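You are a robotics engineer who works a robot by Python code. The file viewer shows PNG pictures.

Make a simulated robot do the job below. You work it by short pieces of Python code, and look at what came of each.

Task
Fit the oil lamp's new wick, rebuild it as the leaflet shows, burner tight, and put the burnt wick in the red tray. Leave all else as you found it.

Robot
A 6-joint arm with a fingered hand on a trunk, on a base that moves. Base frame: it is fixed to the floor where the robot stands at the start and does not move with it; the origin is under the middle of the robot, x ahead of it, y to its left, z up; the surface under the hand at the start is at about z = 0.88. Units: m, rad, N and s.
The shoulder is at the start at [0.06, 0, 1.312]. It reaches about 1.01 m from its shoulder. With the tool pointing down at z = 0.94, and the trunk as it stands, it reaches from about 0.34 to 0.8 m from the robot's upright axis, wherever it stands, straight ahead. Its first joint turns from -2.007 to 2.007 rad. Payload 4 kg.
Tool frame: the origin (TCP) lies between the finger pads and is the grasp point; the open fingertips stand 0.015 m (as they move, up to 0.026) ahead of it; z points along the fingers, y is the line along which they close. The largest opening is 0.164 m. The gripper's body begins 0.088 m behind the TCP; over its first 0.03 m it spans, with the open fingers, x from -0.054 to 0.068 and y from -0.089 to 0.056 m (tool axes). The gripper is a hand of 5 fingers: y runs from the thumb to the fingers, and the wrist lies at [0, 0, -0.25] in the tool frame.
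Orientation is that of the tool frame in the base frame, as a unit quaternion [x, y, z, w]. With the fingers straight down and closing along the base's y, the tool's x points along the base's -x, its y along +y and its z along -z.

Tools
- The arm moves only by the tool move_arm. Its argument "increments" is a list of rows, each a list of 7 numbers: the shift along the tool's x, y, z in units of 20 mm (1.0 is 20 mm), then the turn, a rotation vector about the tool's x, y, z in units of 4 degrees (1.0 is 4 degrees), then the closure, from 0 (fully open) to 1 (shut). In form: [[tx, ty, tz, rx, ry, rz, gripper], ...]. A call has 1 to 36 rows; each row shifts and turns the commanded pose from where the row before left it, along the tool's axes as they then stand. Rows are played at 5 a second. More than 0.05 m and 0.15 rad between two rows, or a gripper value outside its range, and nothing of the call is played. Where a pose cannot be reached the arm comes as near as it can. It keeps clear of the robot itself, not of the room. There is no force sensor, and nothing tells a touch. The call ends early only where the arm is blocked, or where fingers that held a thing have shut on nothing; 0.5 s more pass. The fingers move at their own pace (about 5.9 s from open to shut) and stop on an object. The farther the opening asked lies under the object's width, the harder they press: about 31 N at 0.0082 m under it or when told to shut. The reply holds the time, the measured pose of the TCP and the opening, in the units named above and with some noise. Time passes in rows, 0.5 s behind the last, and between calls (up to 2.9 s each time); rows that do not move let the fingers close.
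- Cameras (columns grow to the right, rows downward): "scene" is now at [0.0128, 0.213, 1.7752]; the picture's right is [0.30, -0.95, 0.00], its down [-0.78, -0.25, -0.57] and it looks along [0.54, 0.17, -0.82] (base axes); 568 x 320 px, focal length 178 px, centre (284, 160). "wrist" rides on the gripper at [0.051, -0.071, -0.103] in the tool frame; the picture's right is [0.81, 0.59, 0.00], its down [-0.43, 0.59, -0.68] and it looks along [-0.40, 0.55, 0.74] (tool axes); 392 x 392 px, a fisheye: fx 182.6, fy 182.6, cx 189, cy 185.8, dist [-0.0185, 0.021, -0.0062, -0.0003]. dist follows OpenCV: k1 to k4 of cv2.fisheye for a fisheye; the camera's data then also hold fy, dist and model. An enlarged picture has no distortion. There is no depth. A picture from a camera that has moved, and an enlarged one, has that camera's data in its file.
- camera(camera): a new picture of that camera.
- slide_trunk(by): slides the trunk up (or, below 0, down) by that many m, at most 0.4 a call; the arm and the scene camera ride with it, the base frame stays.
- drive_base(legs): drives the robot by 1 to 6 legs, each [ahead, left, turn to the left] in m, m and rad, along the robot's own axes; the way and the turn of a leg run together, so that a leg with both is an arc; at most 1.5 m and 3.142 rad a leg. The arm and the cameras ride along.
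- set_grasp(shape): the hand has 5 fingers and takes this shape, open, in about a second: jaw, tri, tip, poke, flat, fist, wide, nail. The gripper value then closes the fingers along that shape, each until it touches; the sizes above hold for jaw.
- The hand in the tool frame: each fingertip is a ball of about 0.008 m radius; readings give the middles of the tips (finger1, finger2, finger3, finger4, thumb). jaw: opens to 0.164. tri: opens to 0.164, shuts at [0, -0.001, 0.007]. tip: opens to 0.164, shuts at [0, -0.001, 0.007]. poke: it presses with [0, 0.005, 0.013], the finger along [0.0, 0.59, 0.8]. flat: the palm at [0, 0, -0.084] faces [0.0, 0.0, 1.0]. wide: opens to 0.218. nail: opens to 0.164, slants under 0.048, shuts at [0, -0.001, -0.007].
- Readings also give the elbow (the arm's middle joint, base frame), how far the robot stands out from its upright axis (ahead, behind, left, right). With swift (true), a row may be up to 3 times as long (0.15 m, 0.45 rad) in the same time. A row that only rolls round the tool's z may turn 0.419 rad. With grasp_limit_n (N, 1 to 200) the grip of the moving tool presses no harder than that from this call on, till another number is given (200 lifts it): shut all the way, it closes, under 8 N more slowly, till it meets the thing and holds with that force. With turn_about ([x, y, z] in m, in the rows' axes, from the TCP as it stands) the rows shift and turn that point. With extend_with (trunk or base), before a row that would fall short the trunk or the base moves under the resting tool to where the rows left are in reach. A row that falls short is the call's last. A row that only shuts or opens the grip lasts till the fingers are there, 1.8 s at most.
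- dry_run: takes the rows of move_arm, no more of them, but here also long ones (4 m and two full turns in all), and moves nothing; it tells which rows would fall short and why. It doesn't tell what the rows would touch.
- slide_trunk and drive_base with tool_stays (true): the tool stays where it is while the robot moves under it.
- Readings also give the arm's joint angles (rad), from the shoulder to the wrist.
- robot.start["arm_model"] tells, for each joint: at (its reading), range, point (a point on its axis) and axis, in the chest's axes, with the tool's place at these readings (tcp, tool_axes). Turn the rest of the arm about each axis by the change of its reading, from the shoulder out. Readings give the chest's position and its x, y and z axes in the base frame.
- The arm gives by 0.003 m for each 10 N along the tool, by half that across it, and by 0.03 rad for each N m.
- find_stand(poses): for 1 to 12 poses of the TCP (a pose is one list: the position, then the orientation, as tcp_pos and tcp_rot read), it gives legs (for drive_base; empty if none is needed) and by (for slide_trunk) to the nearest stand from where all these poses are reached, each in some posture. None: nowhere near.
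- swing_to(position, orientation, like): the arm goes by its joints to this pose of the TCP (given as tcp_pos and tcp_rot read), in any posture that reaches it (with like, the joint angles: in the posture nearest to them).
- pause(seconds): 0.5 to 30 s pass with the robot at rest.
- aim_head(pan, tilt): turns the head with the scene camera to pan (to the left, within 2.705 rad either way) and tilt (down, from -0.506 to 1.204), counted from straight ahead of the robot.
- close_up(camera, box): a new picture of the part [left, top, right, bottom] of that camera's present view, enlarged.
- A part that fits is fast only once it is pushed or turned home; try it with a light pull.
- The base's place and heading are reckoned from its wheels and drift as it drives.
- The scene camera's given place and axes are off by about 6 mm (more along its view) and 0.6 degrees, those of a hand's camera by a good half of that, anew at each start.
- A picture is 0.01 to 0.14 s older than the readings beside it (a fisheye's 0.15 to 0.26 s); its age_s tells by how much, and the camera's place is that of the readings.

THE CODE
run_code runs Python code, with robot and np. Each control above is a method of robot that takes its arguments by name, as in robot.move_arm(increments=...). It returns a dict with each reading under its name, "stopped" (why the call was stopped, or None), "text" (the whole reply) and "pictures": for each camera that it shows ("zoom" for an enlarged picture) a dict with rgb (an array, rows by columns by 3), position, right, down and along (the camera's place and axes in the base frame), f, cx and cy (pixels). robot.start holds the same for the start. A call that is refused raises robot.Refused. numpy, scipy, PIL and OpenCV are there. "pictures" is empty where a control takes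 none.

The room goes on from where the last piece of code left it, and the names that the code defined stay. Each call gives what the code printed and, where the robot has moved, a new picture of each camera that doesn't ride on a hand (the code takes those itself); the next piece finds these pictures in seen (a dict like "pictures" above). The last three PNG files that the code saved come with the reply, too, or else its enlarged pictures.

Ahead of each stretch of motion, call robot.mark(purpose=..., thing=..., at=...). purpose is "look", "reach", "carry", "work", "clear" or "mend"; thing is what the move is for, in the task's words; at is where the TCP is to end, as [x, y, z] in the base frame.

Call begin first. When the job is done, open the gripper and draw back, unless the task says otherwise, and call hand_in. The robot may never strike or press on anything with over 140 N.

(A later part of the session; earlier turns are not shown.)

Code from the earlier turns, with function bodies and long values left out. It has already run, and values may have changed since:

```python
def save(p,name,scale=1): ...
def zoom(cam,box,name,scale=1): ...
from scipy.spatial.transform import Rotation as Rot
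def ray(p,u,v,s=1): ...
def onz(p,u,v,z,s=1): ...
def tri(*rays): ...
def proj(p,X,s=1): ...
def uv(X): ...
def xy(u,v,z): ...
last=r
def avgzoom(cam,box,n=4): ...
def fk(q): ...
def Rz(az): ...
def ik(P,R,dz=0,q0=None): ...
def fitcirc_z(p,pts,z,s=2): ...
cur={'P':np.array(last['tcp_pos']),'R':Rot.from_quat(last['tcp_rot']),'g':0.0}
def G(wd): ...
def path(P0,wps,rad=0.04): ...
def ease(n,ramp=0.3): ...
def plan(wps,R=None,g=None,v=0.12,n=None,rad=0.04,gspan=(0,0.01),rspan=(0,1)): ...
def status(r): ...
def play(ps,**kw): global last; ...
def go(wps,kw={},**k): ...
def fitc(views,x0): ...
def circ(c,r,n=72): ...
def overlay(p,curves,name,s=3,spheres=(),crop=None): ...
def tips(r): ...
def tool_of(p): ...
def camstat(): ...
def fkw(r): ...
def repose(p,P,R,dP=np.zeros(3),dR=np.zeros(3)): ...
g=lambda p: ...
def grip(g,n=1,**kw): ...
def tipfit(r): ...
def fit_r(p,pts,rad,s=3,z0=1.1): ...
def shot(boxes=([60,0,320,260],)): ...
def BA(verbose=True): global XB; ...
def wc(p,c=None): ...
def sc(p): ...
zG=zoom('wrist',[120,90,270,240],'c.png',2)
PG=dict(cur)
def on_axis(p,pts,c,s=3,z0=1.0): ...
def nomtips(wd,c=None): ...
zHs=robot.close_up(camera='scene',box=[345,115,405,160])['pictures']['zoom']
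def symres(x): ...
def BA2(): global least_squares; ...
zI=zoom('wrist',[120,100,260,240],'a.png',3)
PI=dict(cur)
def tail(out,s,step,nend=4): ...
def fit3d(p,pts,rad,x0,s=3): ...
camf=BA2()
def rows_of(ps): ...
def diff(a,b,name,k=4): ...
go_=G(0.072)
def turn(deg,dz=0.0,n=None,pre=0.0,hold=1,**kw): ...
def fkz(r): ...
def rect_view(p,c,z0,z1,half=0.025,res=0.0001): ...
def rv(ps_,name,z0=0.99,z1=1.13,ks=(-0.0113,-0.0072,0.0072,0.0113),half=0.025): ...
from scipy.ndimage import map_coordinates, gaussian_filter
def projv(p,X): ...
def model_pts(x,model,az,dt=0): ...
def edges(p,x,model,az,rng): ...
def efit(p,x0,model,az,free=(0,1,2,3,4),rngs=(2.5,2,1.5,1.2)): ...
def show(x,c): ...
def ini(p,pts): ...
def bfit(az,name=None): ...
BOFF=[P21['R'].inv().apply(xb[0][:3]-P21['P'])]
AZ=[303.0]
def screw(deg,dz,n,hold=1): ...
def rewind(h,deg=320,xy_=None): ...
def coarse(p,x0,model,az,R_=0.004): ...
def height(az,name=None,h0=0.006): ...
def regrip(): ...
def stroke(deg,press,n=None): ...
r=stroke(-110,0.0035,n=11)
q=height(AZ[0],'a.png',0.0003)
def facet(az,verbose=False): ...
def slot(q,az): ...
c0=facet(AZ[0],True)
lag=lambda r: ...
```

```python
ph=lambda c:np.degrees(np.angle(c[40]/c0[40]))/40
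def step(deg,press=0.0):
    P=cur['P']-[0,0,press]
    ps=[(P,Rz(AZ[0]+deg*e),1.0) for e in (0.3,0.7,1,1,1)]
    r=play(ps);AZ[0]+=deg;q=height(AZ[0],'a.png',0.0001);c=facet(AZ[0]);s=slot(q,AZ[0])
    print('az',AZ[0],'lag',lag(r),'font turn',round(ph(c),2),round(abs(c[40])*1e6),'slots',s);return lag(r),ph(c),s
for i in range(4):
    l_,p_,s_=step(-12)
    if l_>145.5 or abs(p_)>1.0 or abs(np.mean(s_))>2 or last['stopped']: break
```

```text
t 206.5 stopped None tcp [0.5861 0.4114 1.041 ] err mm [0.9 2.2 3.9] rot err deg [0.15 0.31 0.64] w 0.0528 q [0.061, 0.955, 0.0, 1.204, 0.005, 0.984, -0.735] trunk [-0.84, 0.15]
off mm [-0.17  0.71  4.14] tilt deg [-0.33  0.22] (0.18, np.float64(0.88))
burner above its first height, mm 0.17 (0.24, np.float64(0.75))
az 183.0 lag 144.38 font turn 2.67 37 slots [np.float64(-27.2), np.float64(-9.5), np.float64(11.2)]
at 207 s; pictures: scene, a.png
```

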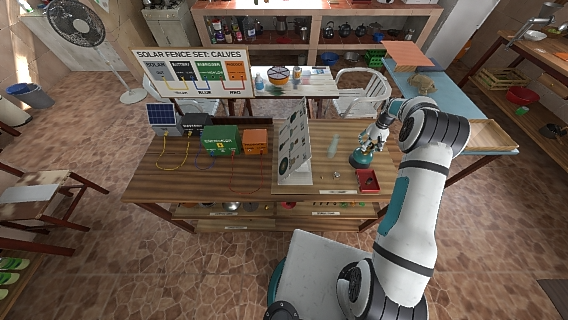

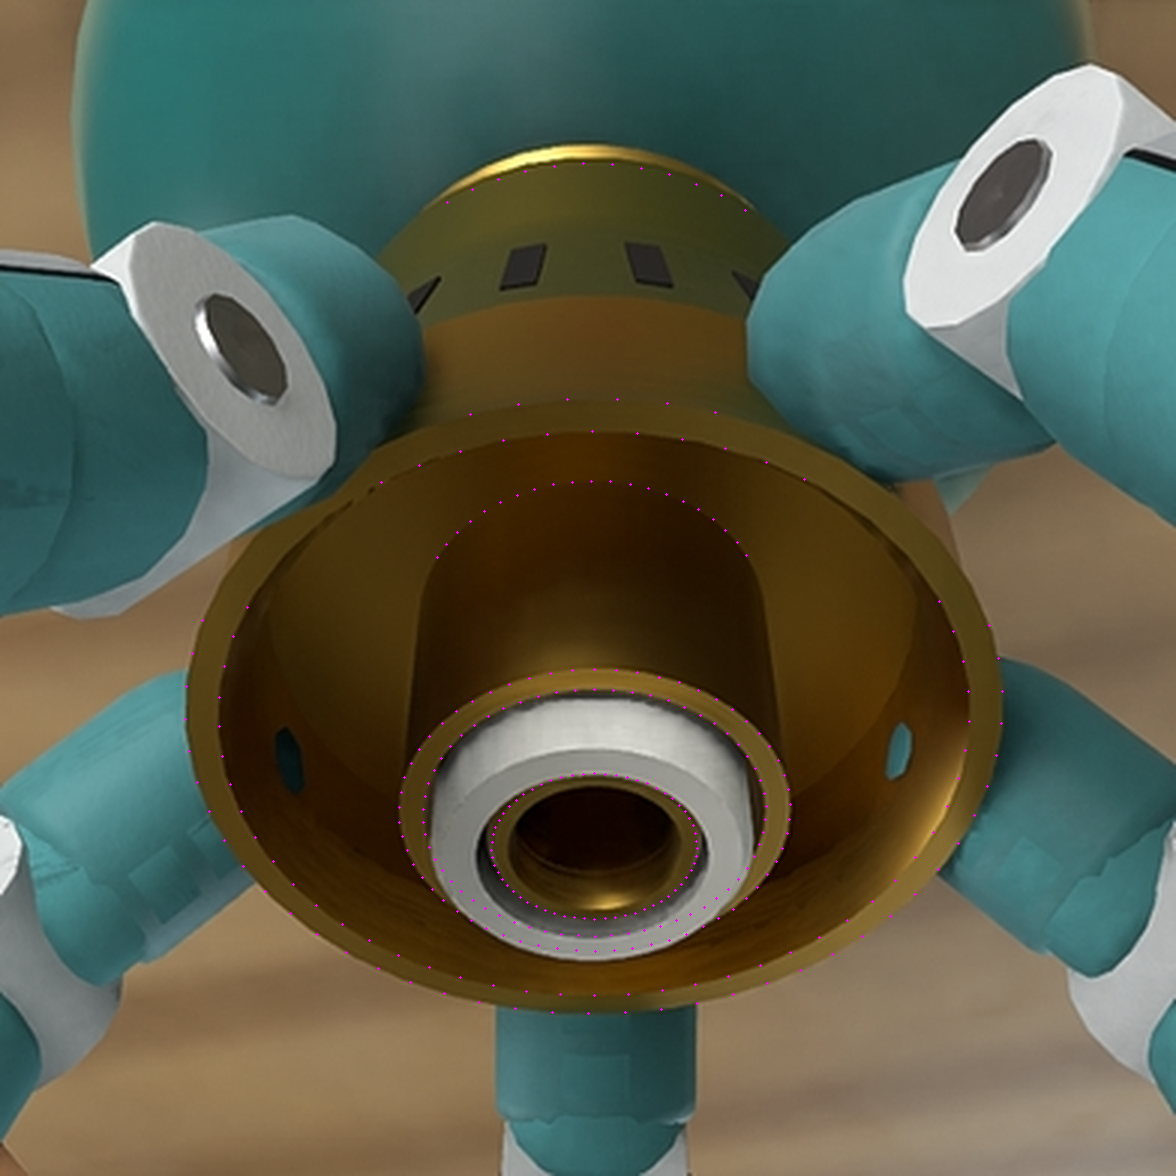

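```python
P=cur['P'].copy()
ps=[(P-[0,0,0.003],cur['R'],1.0),(P-[0,0,0.0065],Rz(AZ[0]-0.5),1.0)]+[(P-[0,0,0.0065],Rz(AZ[0]-d),1.0) for d in (2,4,6,8,8,8)]
r=play(ps);AZ[0]-=8;q=height(AZ[0],'a.png',0.0001);c=facet(AZ[0]);tipfit(r)
print('az',AZ[0],'lag',lag(r),'font turn',round(ph(c),2),round(abs(c[40])*1e6),'slots',slot(q,AZ[0]))
```

```text
t 208.2 stopped None tcp [0.5866 0.4104 1.0399] err mm [1.4 1.2 9.3] rot err deg [ 0.14 -0.21  1.41] w 0.0528 q [0.061, 0.958, 0.0, 1.201, 0.005, 0.979, -0.611] trunk [-0.84, 0.15]
off mm [-0.51  1.46  4.74] tilt deg [-0.06  0.2 ] (0.17, np.float64(0.89))
burner above its first height, mm 0.09 (0.12, np.float64(0.77))
tip radii [35.1 33.9 33.4 31.7 33.2] z [5.5 6.4 5.4 5.2 5.7] centre(base) mm [-0.6  1.3  0. ] dia 50.9
az 175.0 lag 143.49 font turn 0.76 31 slots [np.float64(-25.1), np.float64(-5.3), np.float64(15.5)]
at 208 s; pictures: scene, a.png
```

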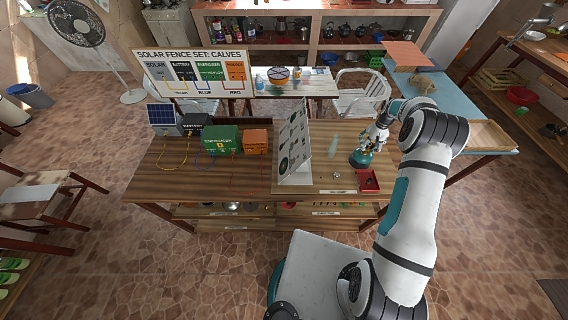

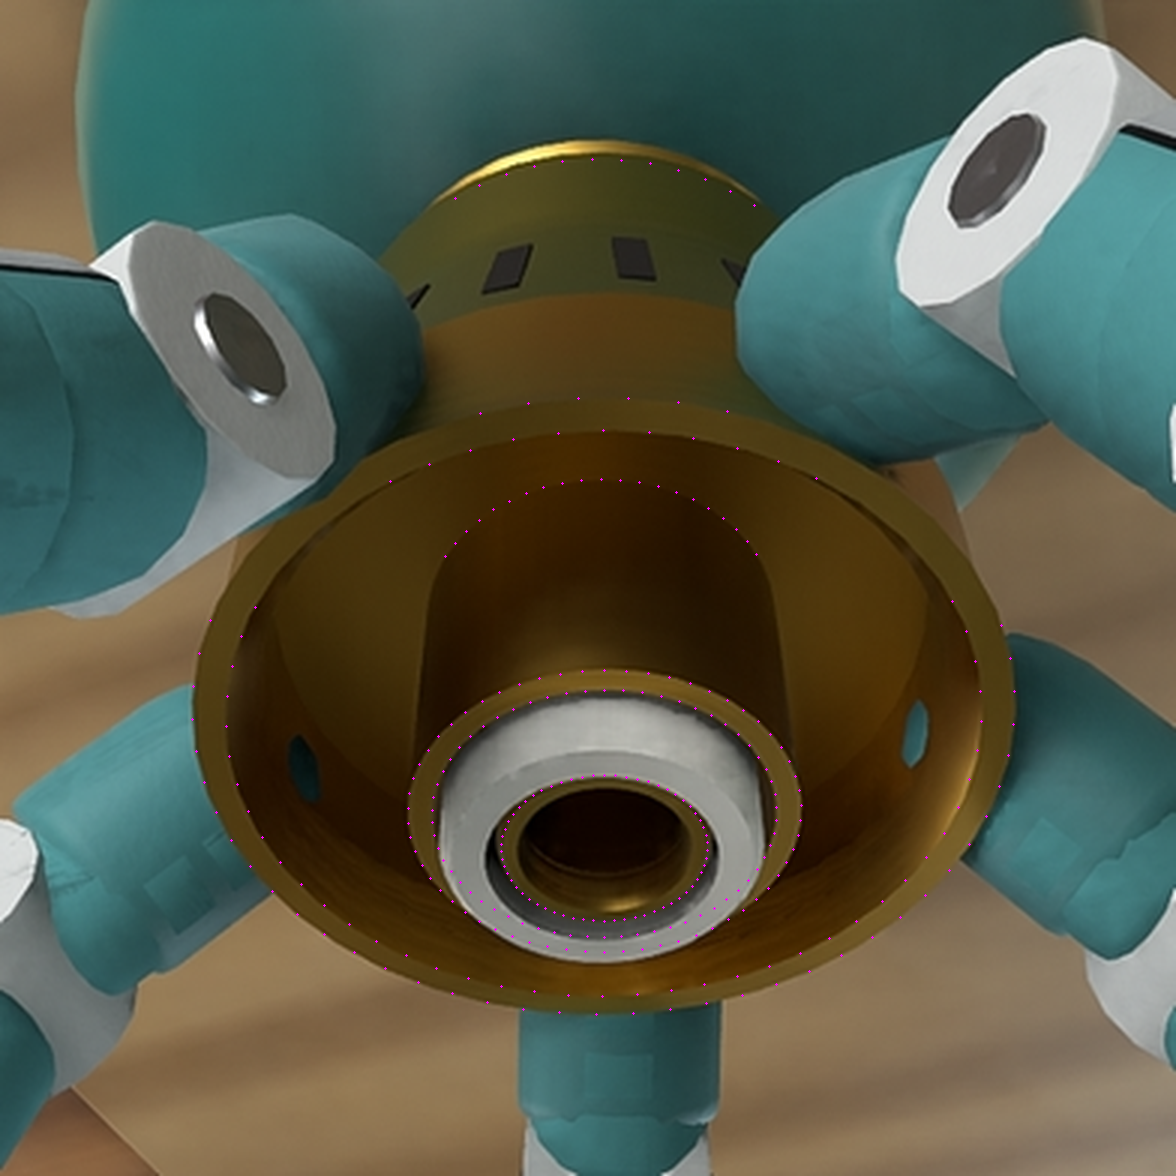

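```python
robot.mark(purpose='clear',thing='burner',at=[0.5852,0.4092,1.1])
P=np.array([0.5852,0.4092,1.0395])
r=play([(P-[0,0,0.004],Rz(177.5),1.0),(P,Rz(178.5),1.0),(P,Rz(178.5),go_),(P,Rz(178.5),go_)]); AZ[0]=178.5
q=height(AZ[0],None,0.0001);c=facet(AZ[0]);print('lag',lag(r),'font',ph(c),slot(q,AZ[0]))
SP=np.array([0.4288,0.5248])
robot.mark(purpose='reach',thing='flame spreader',at=[*SP,0.925])
ps=plan([[*P[:2],1.115],[*SP,1.11],[*SP,0.958]],R=Rz(233),g=G(0.046),gspan=(0.2,0.6),rspan=(0.12,0.85),v=0.14,rad=[0.03,0.07]); ps.append(ps[-1])
r=play(ps); P23=dict(cur)
z23=avgzoom('wrist',[140,105,240,205],3); save(z23,'a.png',3); z23s=zoom('scene',[310,145,370,190],'b.png',2)
```

```text
t 210.1 stopped None tcp [0.5849 0.4113 1.0417] err mm [-0.3  2.1  2.2] rot err deg [-0.2   0.11  0.02] w 0.0722 q [0.058, 0.949, 0.0, 1.211, -0.003, 0.979, -0.639] trunk [-0.84, 0.15]
off mm [-0.27  0.11  2.75] tilt deg [-0.2  -0.21] (0.17, np.float64(0.88))
burner above its first height, mm 0.12 (0.34, np.float64(0.75))
lag 145.21 font 2.4745453567792355 [np.float64(-26.8), np.float64(-8.4), np.float64(12.4)]
t 213.5 stopped None tcp [0.4304 0.5268 0.9588] err mm [1.6 2.  0.8] rot err deg [-0.11  0.   -0.18] w 0.0472 q [-0.15, 0.777, 0.0, 1.819, 0.0, 0.545, -1.381] trunk [-0.84, 0.15]
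at 214 s; pictures: scene, a.png, b.png
```

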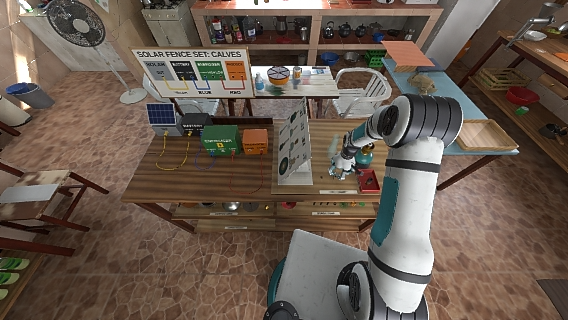

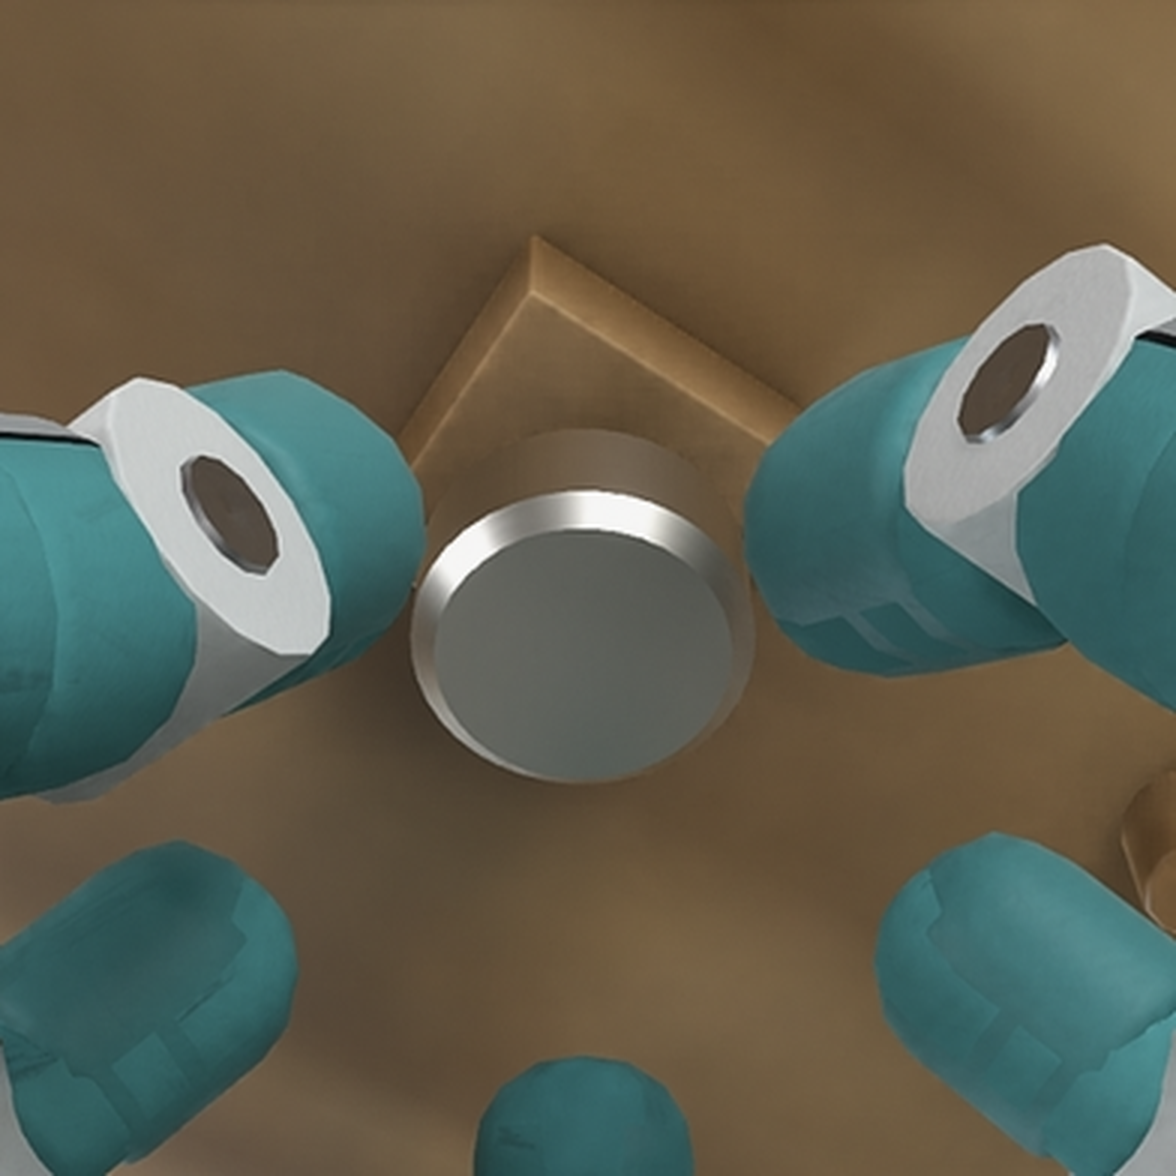

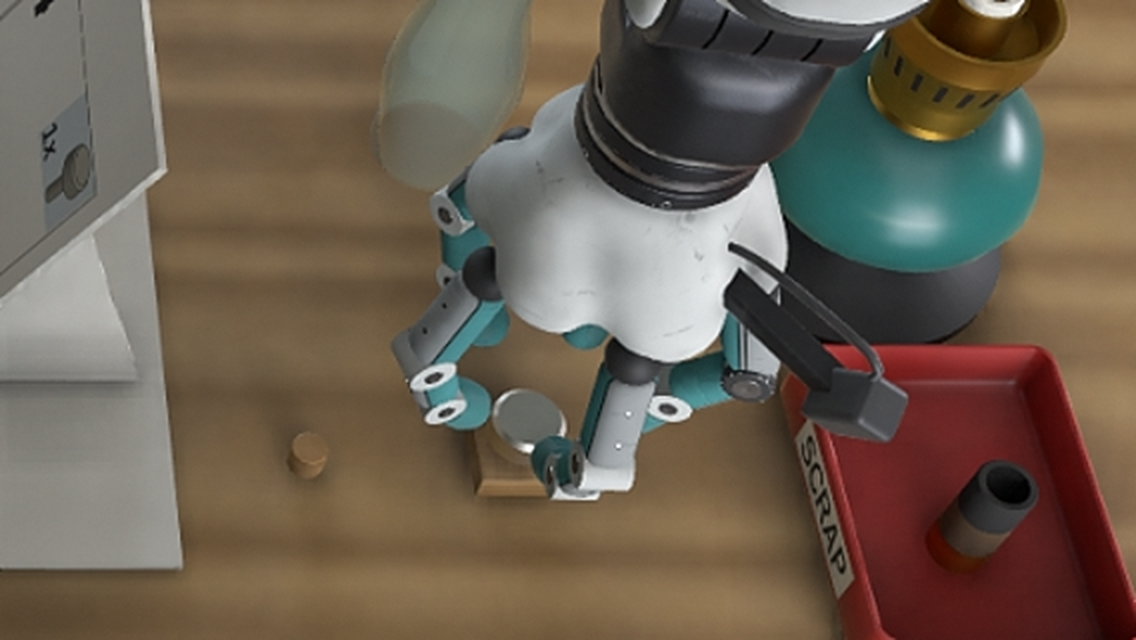

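```python
SM=[(0,0.0124,[(-150,150)]),(-0.002,0.01425,[(-130,130)]),(-0.012,0.01425,[(-50,50)])]
qi=camf('I',zI);xi=efit(qi,np.r_[fit_r(qi,[(450,724),(574,634),(698,724),(574,815)],0.0124,3,1.07)[0],0,0],SM,160,rngs=(2,1.5,1.2));show(xi,PI)
q=wc(z23);xs=efit(q,np.r_[fit_r(q,[(433,655),(583,529),(734,655),(583,781)],0.0124,3,0.93)[0],0,0],SM,233,rngs=(3,2.5,2,1.5,1.2));show(xs,cur);print(xs[0])
overlay(q,[model_pts(xs[0],SM,233)],'a.png',3)
```

```text
off mm [-0.13 -0.67  3.29] tilt deg [ 0.87 -0.28] (0.26, np.float64(0.96))
off mm [  0.52   0.49 -31.55] tilt deg [1.26 0.97] (0.33, np.float64(0.97))
[0.4293 0.5253 0.9265 0.022  0.0169]
at 214 s; pictures: a.png
```

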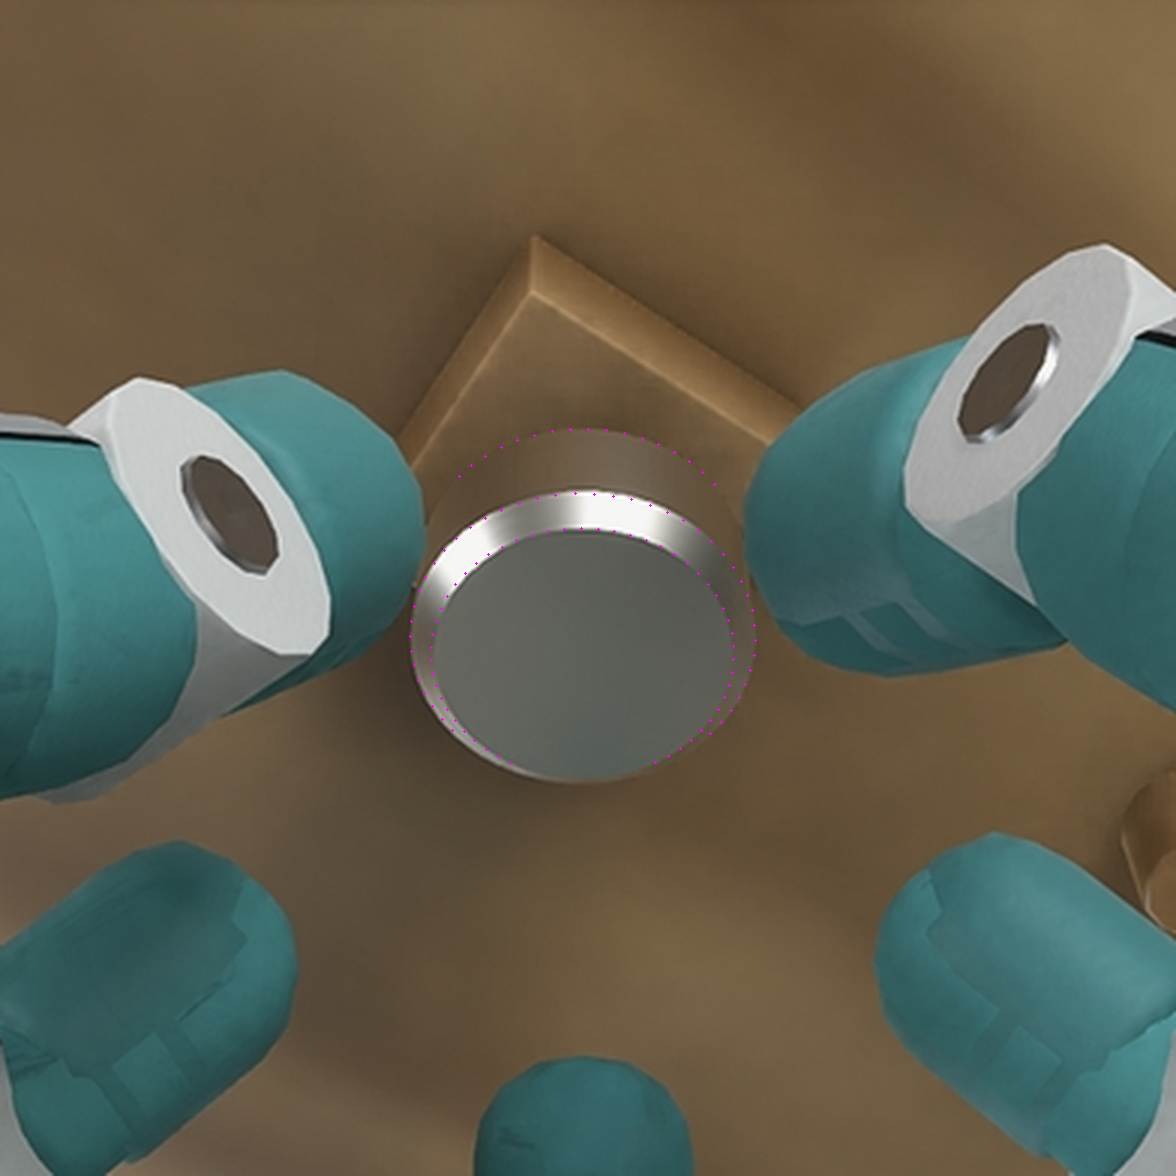

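```python
ps=plan([[0.4288,0.5248,0.9235]],g=G(0.039),n=6); r=play(ps)
r=grip(1.0,1,grasp_limit_n=8); tipfit(r)
def sfit(az,name=None):
    q=wc(avgzoom('wrist',[140,120,240,220],3));x0=coarse(q,np.r_[cur['P']+[0,0,0.0033],0,0],SM,az)
    xs=efit(q,x0,SM,az,rngs=(3,2.5,2,1.5,1.2));show(xs,cur)
    if name: overlay(q,[model_pts(xs[0],SM,az)],name,3)
    return q,xs[0]
q,xs=sfit(233,'a.png')
```

```text
t 215.2 stopped None tcp [0.4287 0.527  0.9254] err mm [-0.1  2.2  1.9] rot err deg [ 0.    0.   -0.18] w 0.0394 q [-0.154, 0.855, 0.0, 1.794, 0.0, 0.49, -1.379] trunk [-0.84, 0.15]
t 216.8 stopped None tcp [0.429  0.5266 0.9254] err mm [0.2 1.8 1.9] rot err deg [-0.11  0.   -0.18] w 0.0234 q [-0.152, 0.855, 0.0, 1.794, -0.002, 0.49, -1.377] trunk [-0.84, 0.15]
tip radii [18.8 18.3 19.3 19.8 19.1] z [6.2 6.4 6.2 6.7 7.1] centre(base) mm [ 0.6 -0.3  0. ] dia 22.1
off mm [0.68 1.04 4.26] tilt deg [-0.56  3.62] (0.3, np.float64(0.88))
at 217 s; pictures: scene, a.png
```

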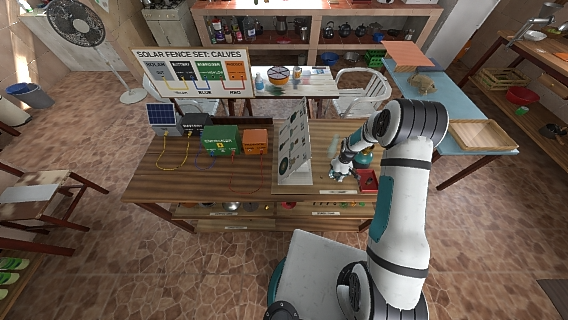

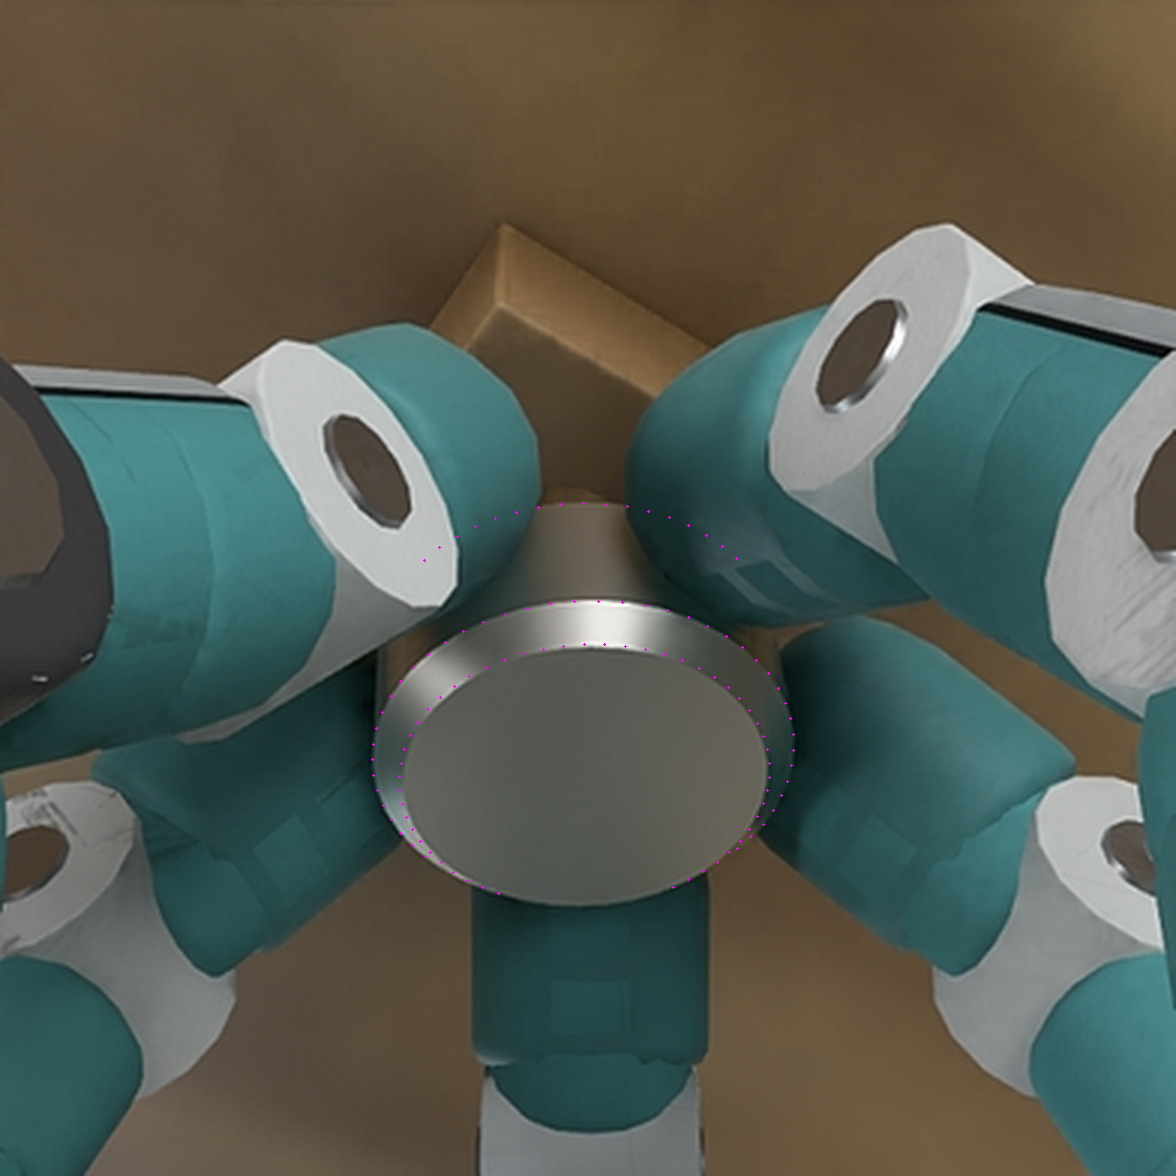

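```python
robot.mark(purpose='carry',thing='flame spreader',at=[0.5845,0.4085,1.069])
ps=[(cur['P']+[0,0,dz],cur['R'],1.0) for dz in (0.002,0.007,0.016,0.03)]
out,s=path(ps[-1][0],[[0.4288,0.5248,1.125],[0.5845,0.4085,1.135],[0.5845,0.4085,1.098]],rad=[0.07,0.03])
tl=tail(out,s,0.027); Rt=np.radians([2.6,0.8,0])
ps+=[(P,Rot.from_rotvec(Rt*(i+1)/len(tl))*cur['R'],1.0) for i,P in enumerate(tl)]; ps.append(ps[-1])
r=play(ps); tipfit(r)
q,xs=sfit(233)
z24=avgzoom('wrist',[155,125,225,195],3); save(z24,'a.png',3); z24s=avgzoom('scene',[345,122,400,168],3); rv([z24s],'b.png',1.0,1.13,ks=(-0.01425,-0.0072,0,0.0072,0.01425),half=0.035)
```

```text
t 221.4 stopped None tcp [0.5858 0.4111 1.0997] err mm [1.3 2.6 1.7] rot err deg [-0.18 -0.15  0.51] w 0.0225 q [0.075, 0.873, 0.0, 1.194, 0.049, 1.087, -1.639] trunk [-0.84, 0.15]
tip radii [18.8 18.3 20.6 19.8 19.1] z [6.2 6.4 5.7 6.7 7.1] centre(base) mm [ 0.9  0.2 -0. ] dia 22.6
off mm [0.76 0.58 4.07] tilt deg [ 0.1  -0.55] (0.49, np.float64(0.92))
at 221 s; pictures: scene, a.png, b.png
```

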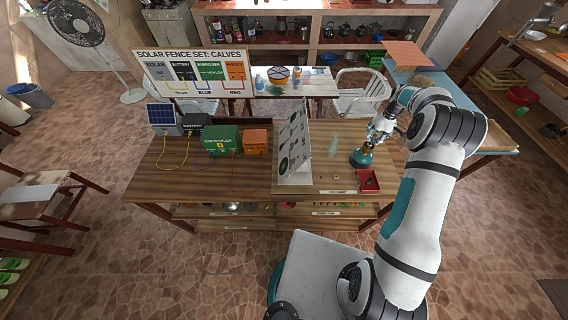

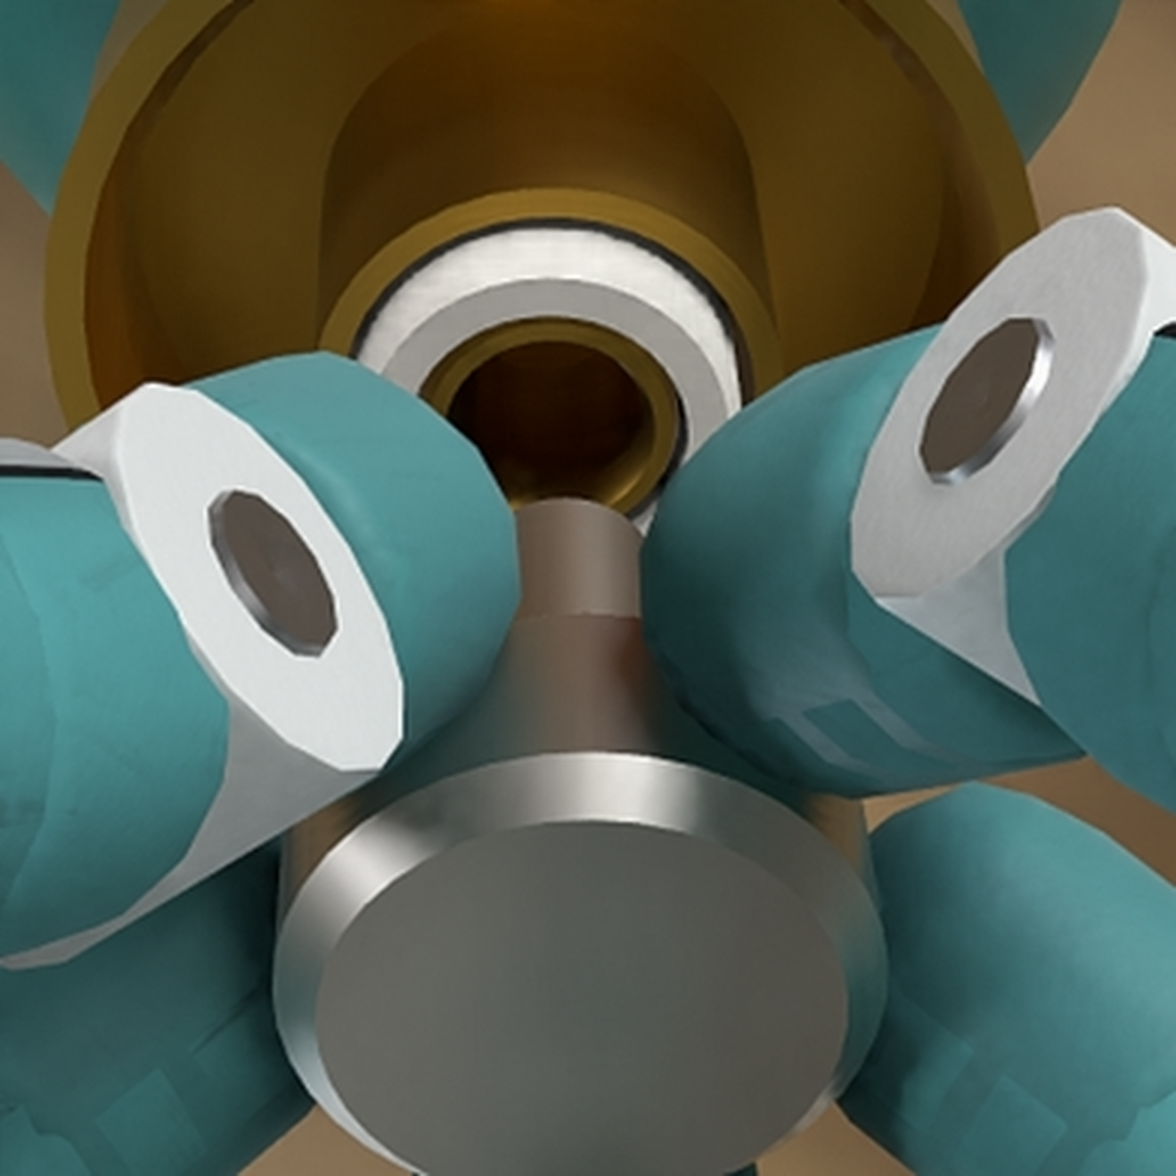

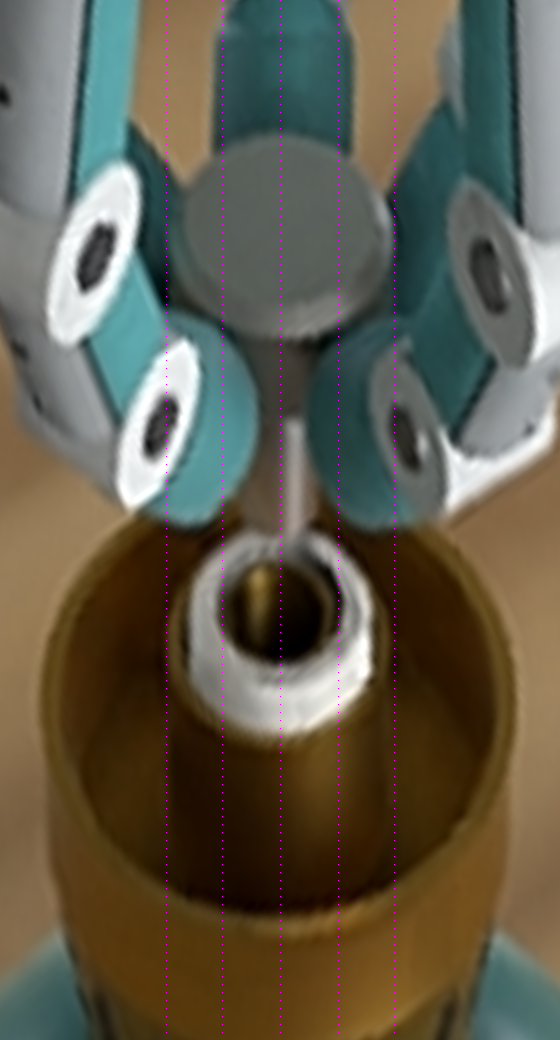

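```python
ps=[(np.array([0.5848,0.4084,z_]),cur['R'],1.0) for z_ in (1.096,1.092,1.088,1.0845,1.081,1.0775,1.075,1.075)]
r=play(ps); q,xs=sfit(233,'a.png')
z25s=avgzoom('scene',[345,122,400,168],2); rv([z24s,z25s],'b.png',1.0,1.13,ks=(-0.01425,0,0.01425),half=0.035)
```

```text
t 223.1 stopped None tcp [0.5852 0.4117 1.0754] err mm [0.4 3.3 0.4] rot err deg [-0.07 -0.04  0.39] w 0.0231 q [0.077, 0.906, 0.0, 1.194, 0.049, 1.054, -1.641] trunk [-0.84, 0.15]
off mm [0.76 0.68 4.23] tilt deg [ 0.27 -0.2 ] (0.35, np.float64(0.91))
at 223 s; pictures: scene, a.png, b.png
```

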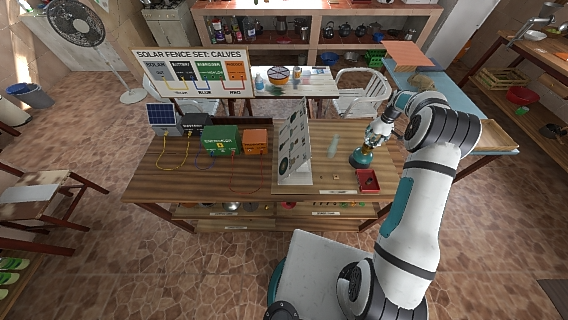

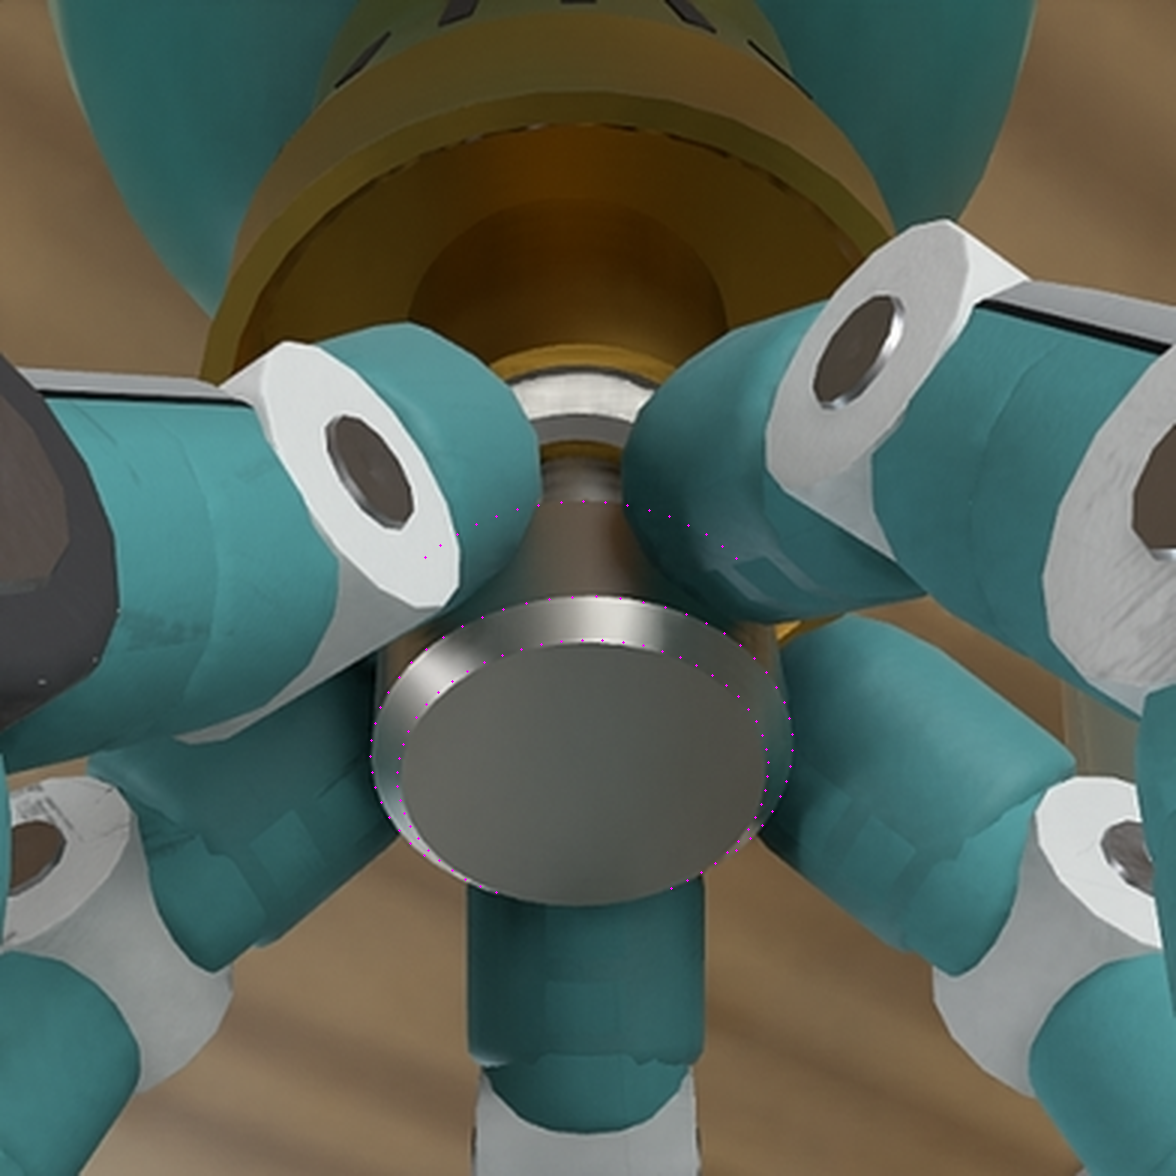

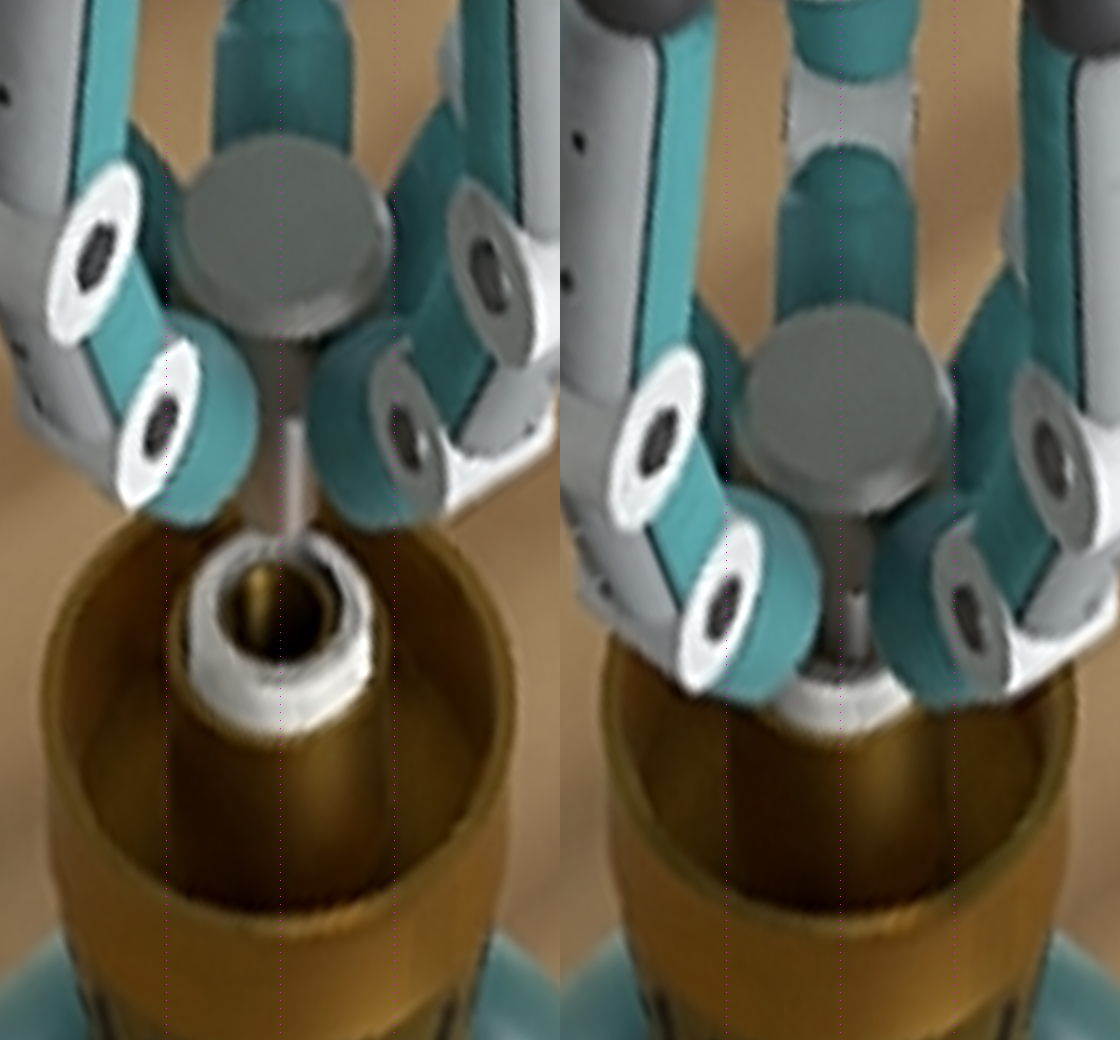

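```python
robot.mark(purpose='work',thing='flame spreader',at=[0.5848,0.4086,1.068])
ps=[(np.array([0.5848,0.4086,z_]),cur['R'],1.0) for z_ in (1.072,1.069,1.0665,1.065,1.065)]
r=play(ps); _=camstat(); q,xs=sfit(233,'a.png')
z26s=avgzoom('scene',[345,122,400,168],2); rv([zHs,z26s],'b.png',1.0,1.11,ks=(-0.01425,0,0.01425),half=0.035)
```

```text
t 224.2 stopped None tcp [0.586  0.4102 1.0693] err mm [1.2 1.6 4.3] rot err deg [-0.07 -0.15  0.39] w 0.0232 q [0.077, 0.918, 0.0, 1.196, 0.051, 1.04, -1.642] trunk [-0.84, 0.15]
cam-tcp [0.5847 0.4093 1.0703] err mm [-0.1  0.7  5.3] rot [-0.05 -0.32  0.38]
off mm [0.74 0.78 4.35] tilt deg [ 0.49 -0.06] (0.31, np.float64(0.85))
at 224 s; pictures: scene, a.png, b.png
```

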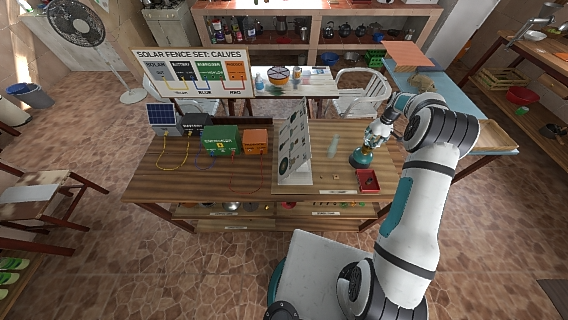

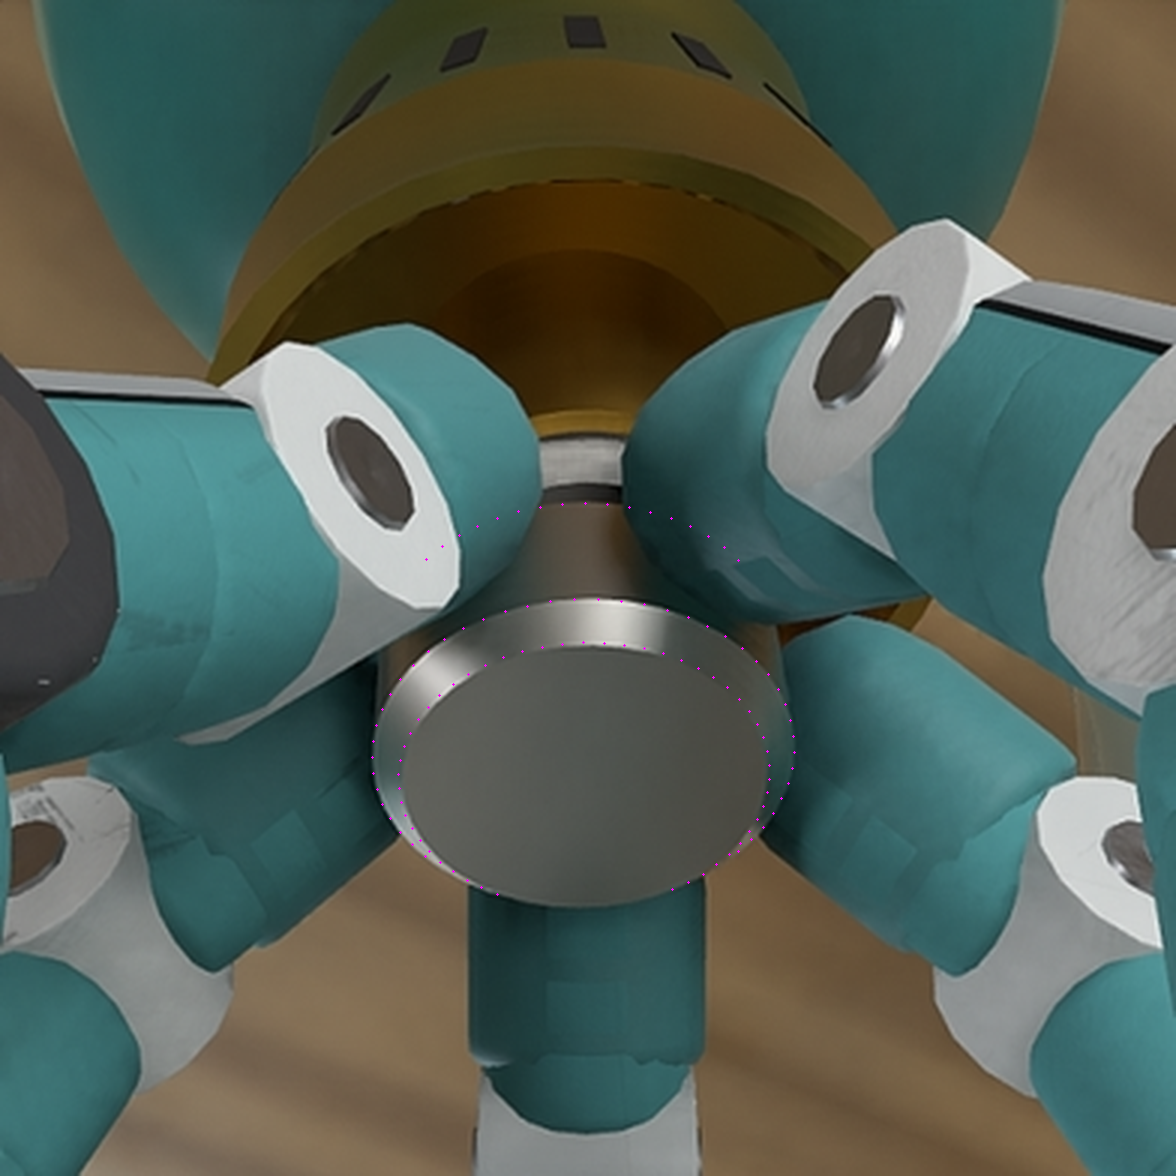

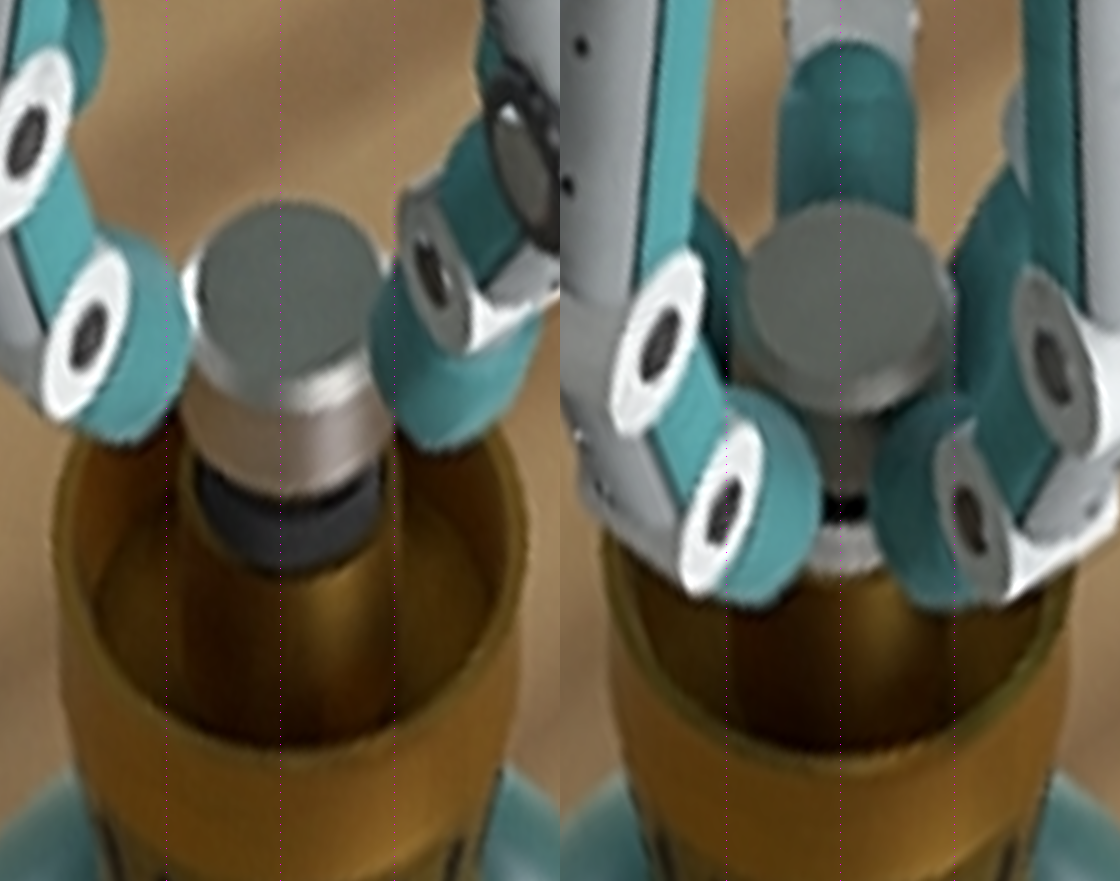

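```python
robot.mark(purpose='clear',thing='flame spreader',at=[0.5848,0.4086,1.12])
P=np.array([0.5848,0.4086,1.0685])
r=play([(P,cur['R'],1.0),(P,cur['R'],G(0.046))])
qg=wc(zG,PG); cg=fit_r(qg,[(237,620),(262,668),(310,696),(365,705),(425,694),(468,668),(493,620)],0.0185,2,1.064)[0]; print(cg)
C2=np.array([0.574,0.5815])
robot.mark(purpose='reach',thing='chimney',at=[*C2,1.03])
ps=plan([[*P[:2],1.13],[*C2,1.13],[*C2,1.095]],R=Rz(233),g=G(0.058),gspan=(0.1,0.5),rspan=(0.15,0.85),v=0.12,rad=0.03); ps+=[ps[-1]]
r=play(ps); P27=dict(cur)
z27=avgzoom('wrist',[130,90,250,210],3); save(z27,'a.png',3)
```

```text
t 225.7 stopped None tcp [0.5865 0.4118 1.0714] err mm [1.7 3.2 2.9] rot err deg [-0.3  -0.15  0.39] w 0.0455 q [0.077, 0.915, 0.0, 1.196, 0.049, 1.042, -1.641] trunk [-0.84, 0.15]
[0.5747 0.5836 1.0642]
t 228.4 stopped None tcp [0.5743 0.5854 1.0973] err mm [0.3 3.9 2.3] rot err deg [-0.11  0.    0.39] w 0.0571 q [-0.201, 0.878, 0.0, 1.19, -0.003, 1.073, -1.335] trunk [-0.84, 0.15]
at 228 s; pictures: scene, a.png
```

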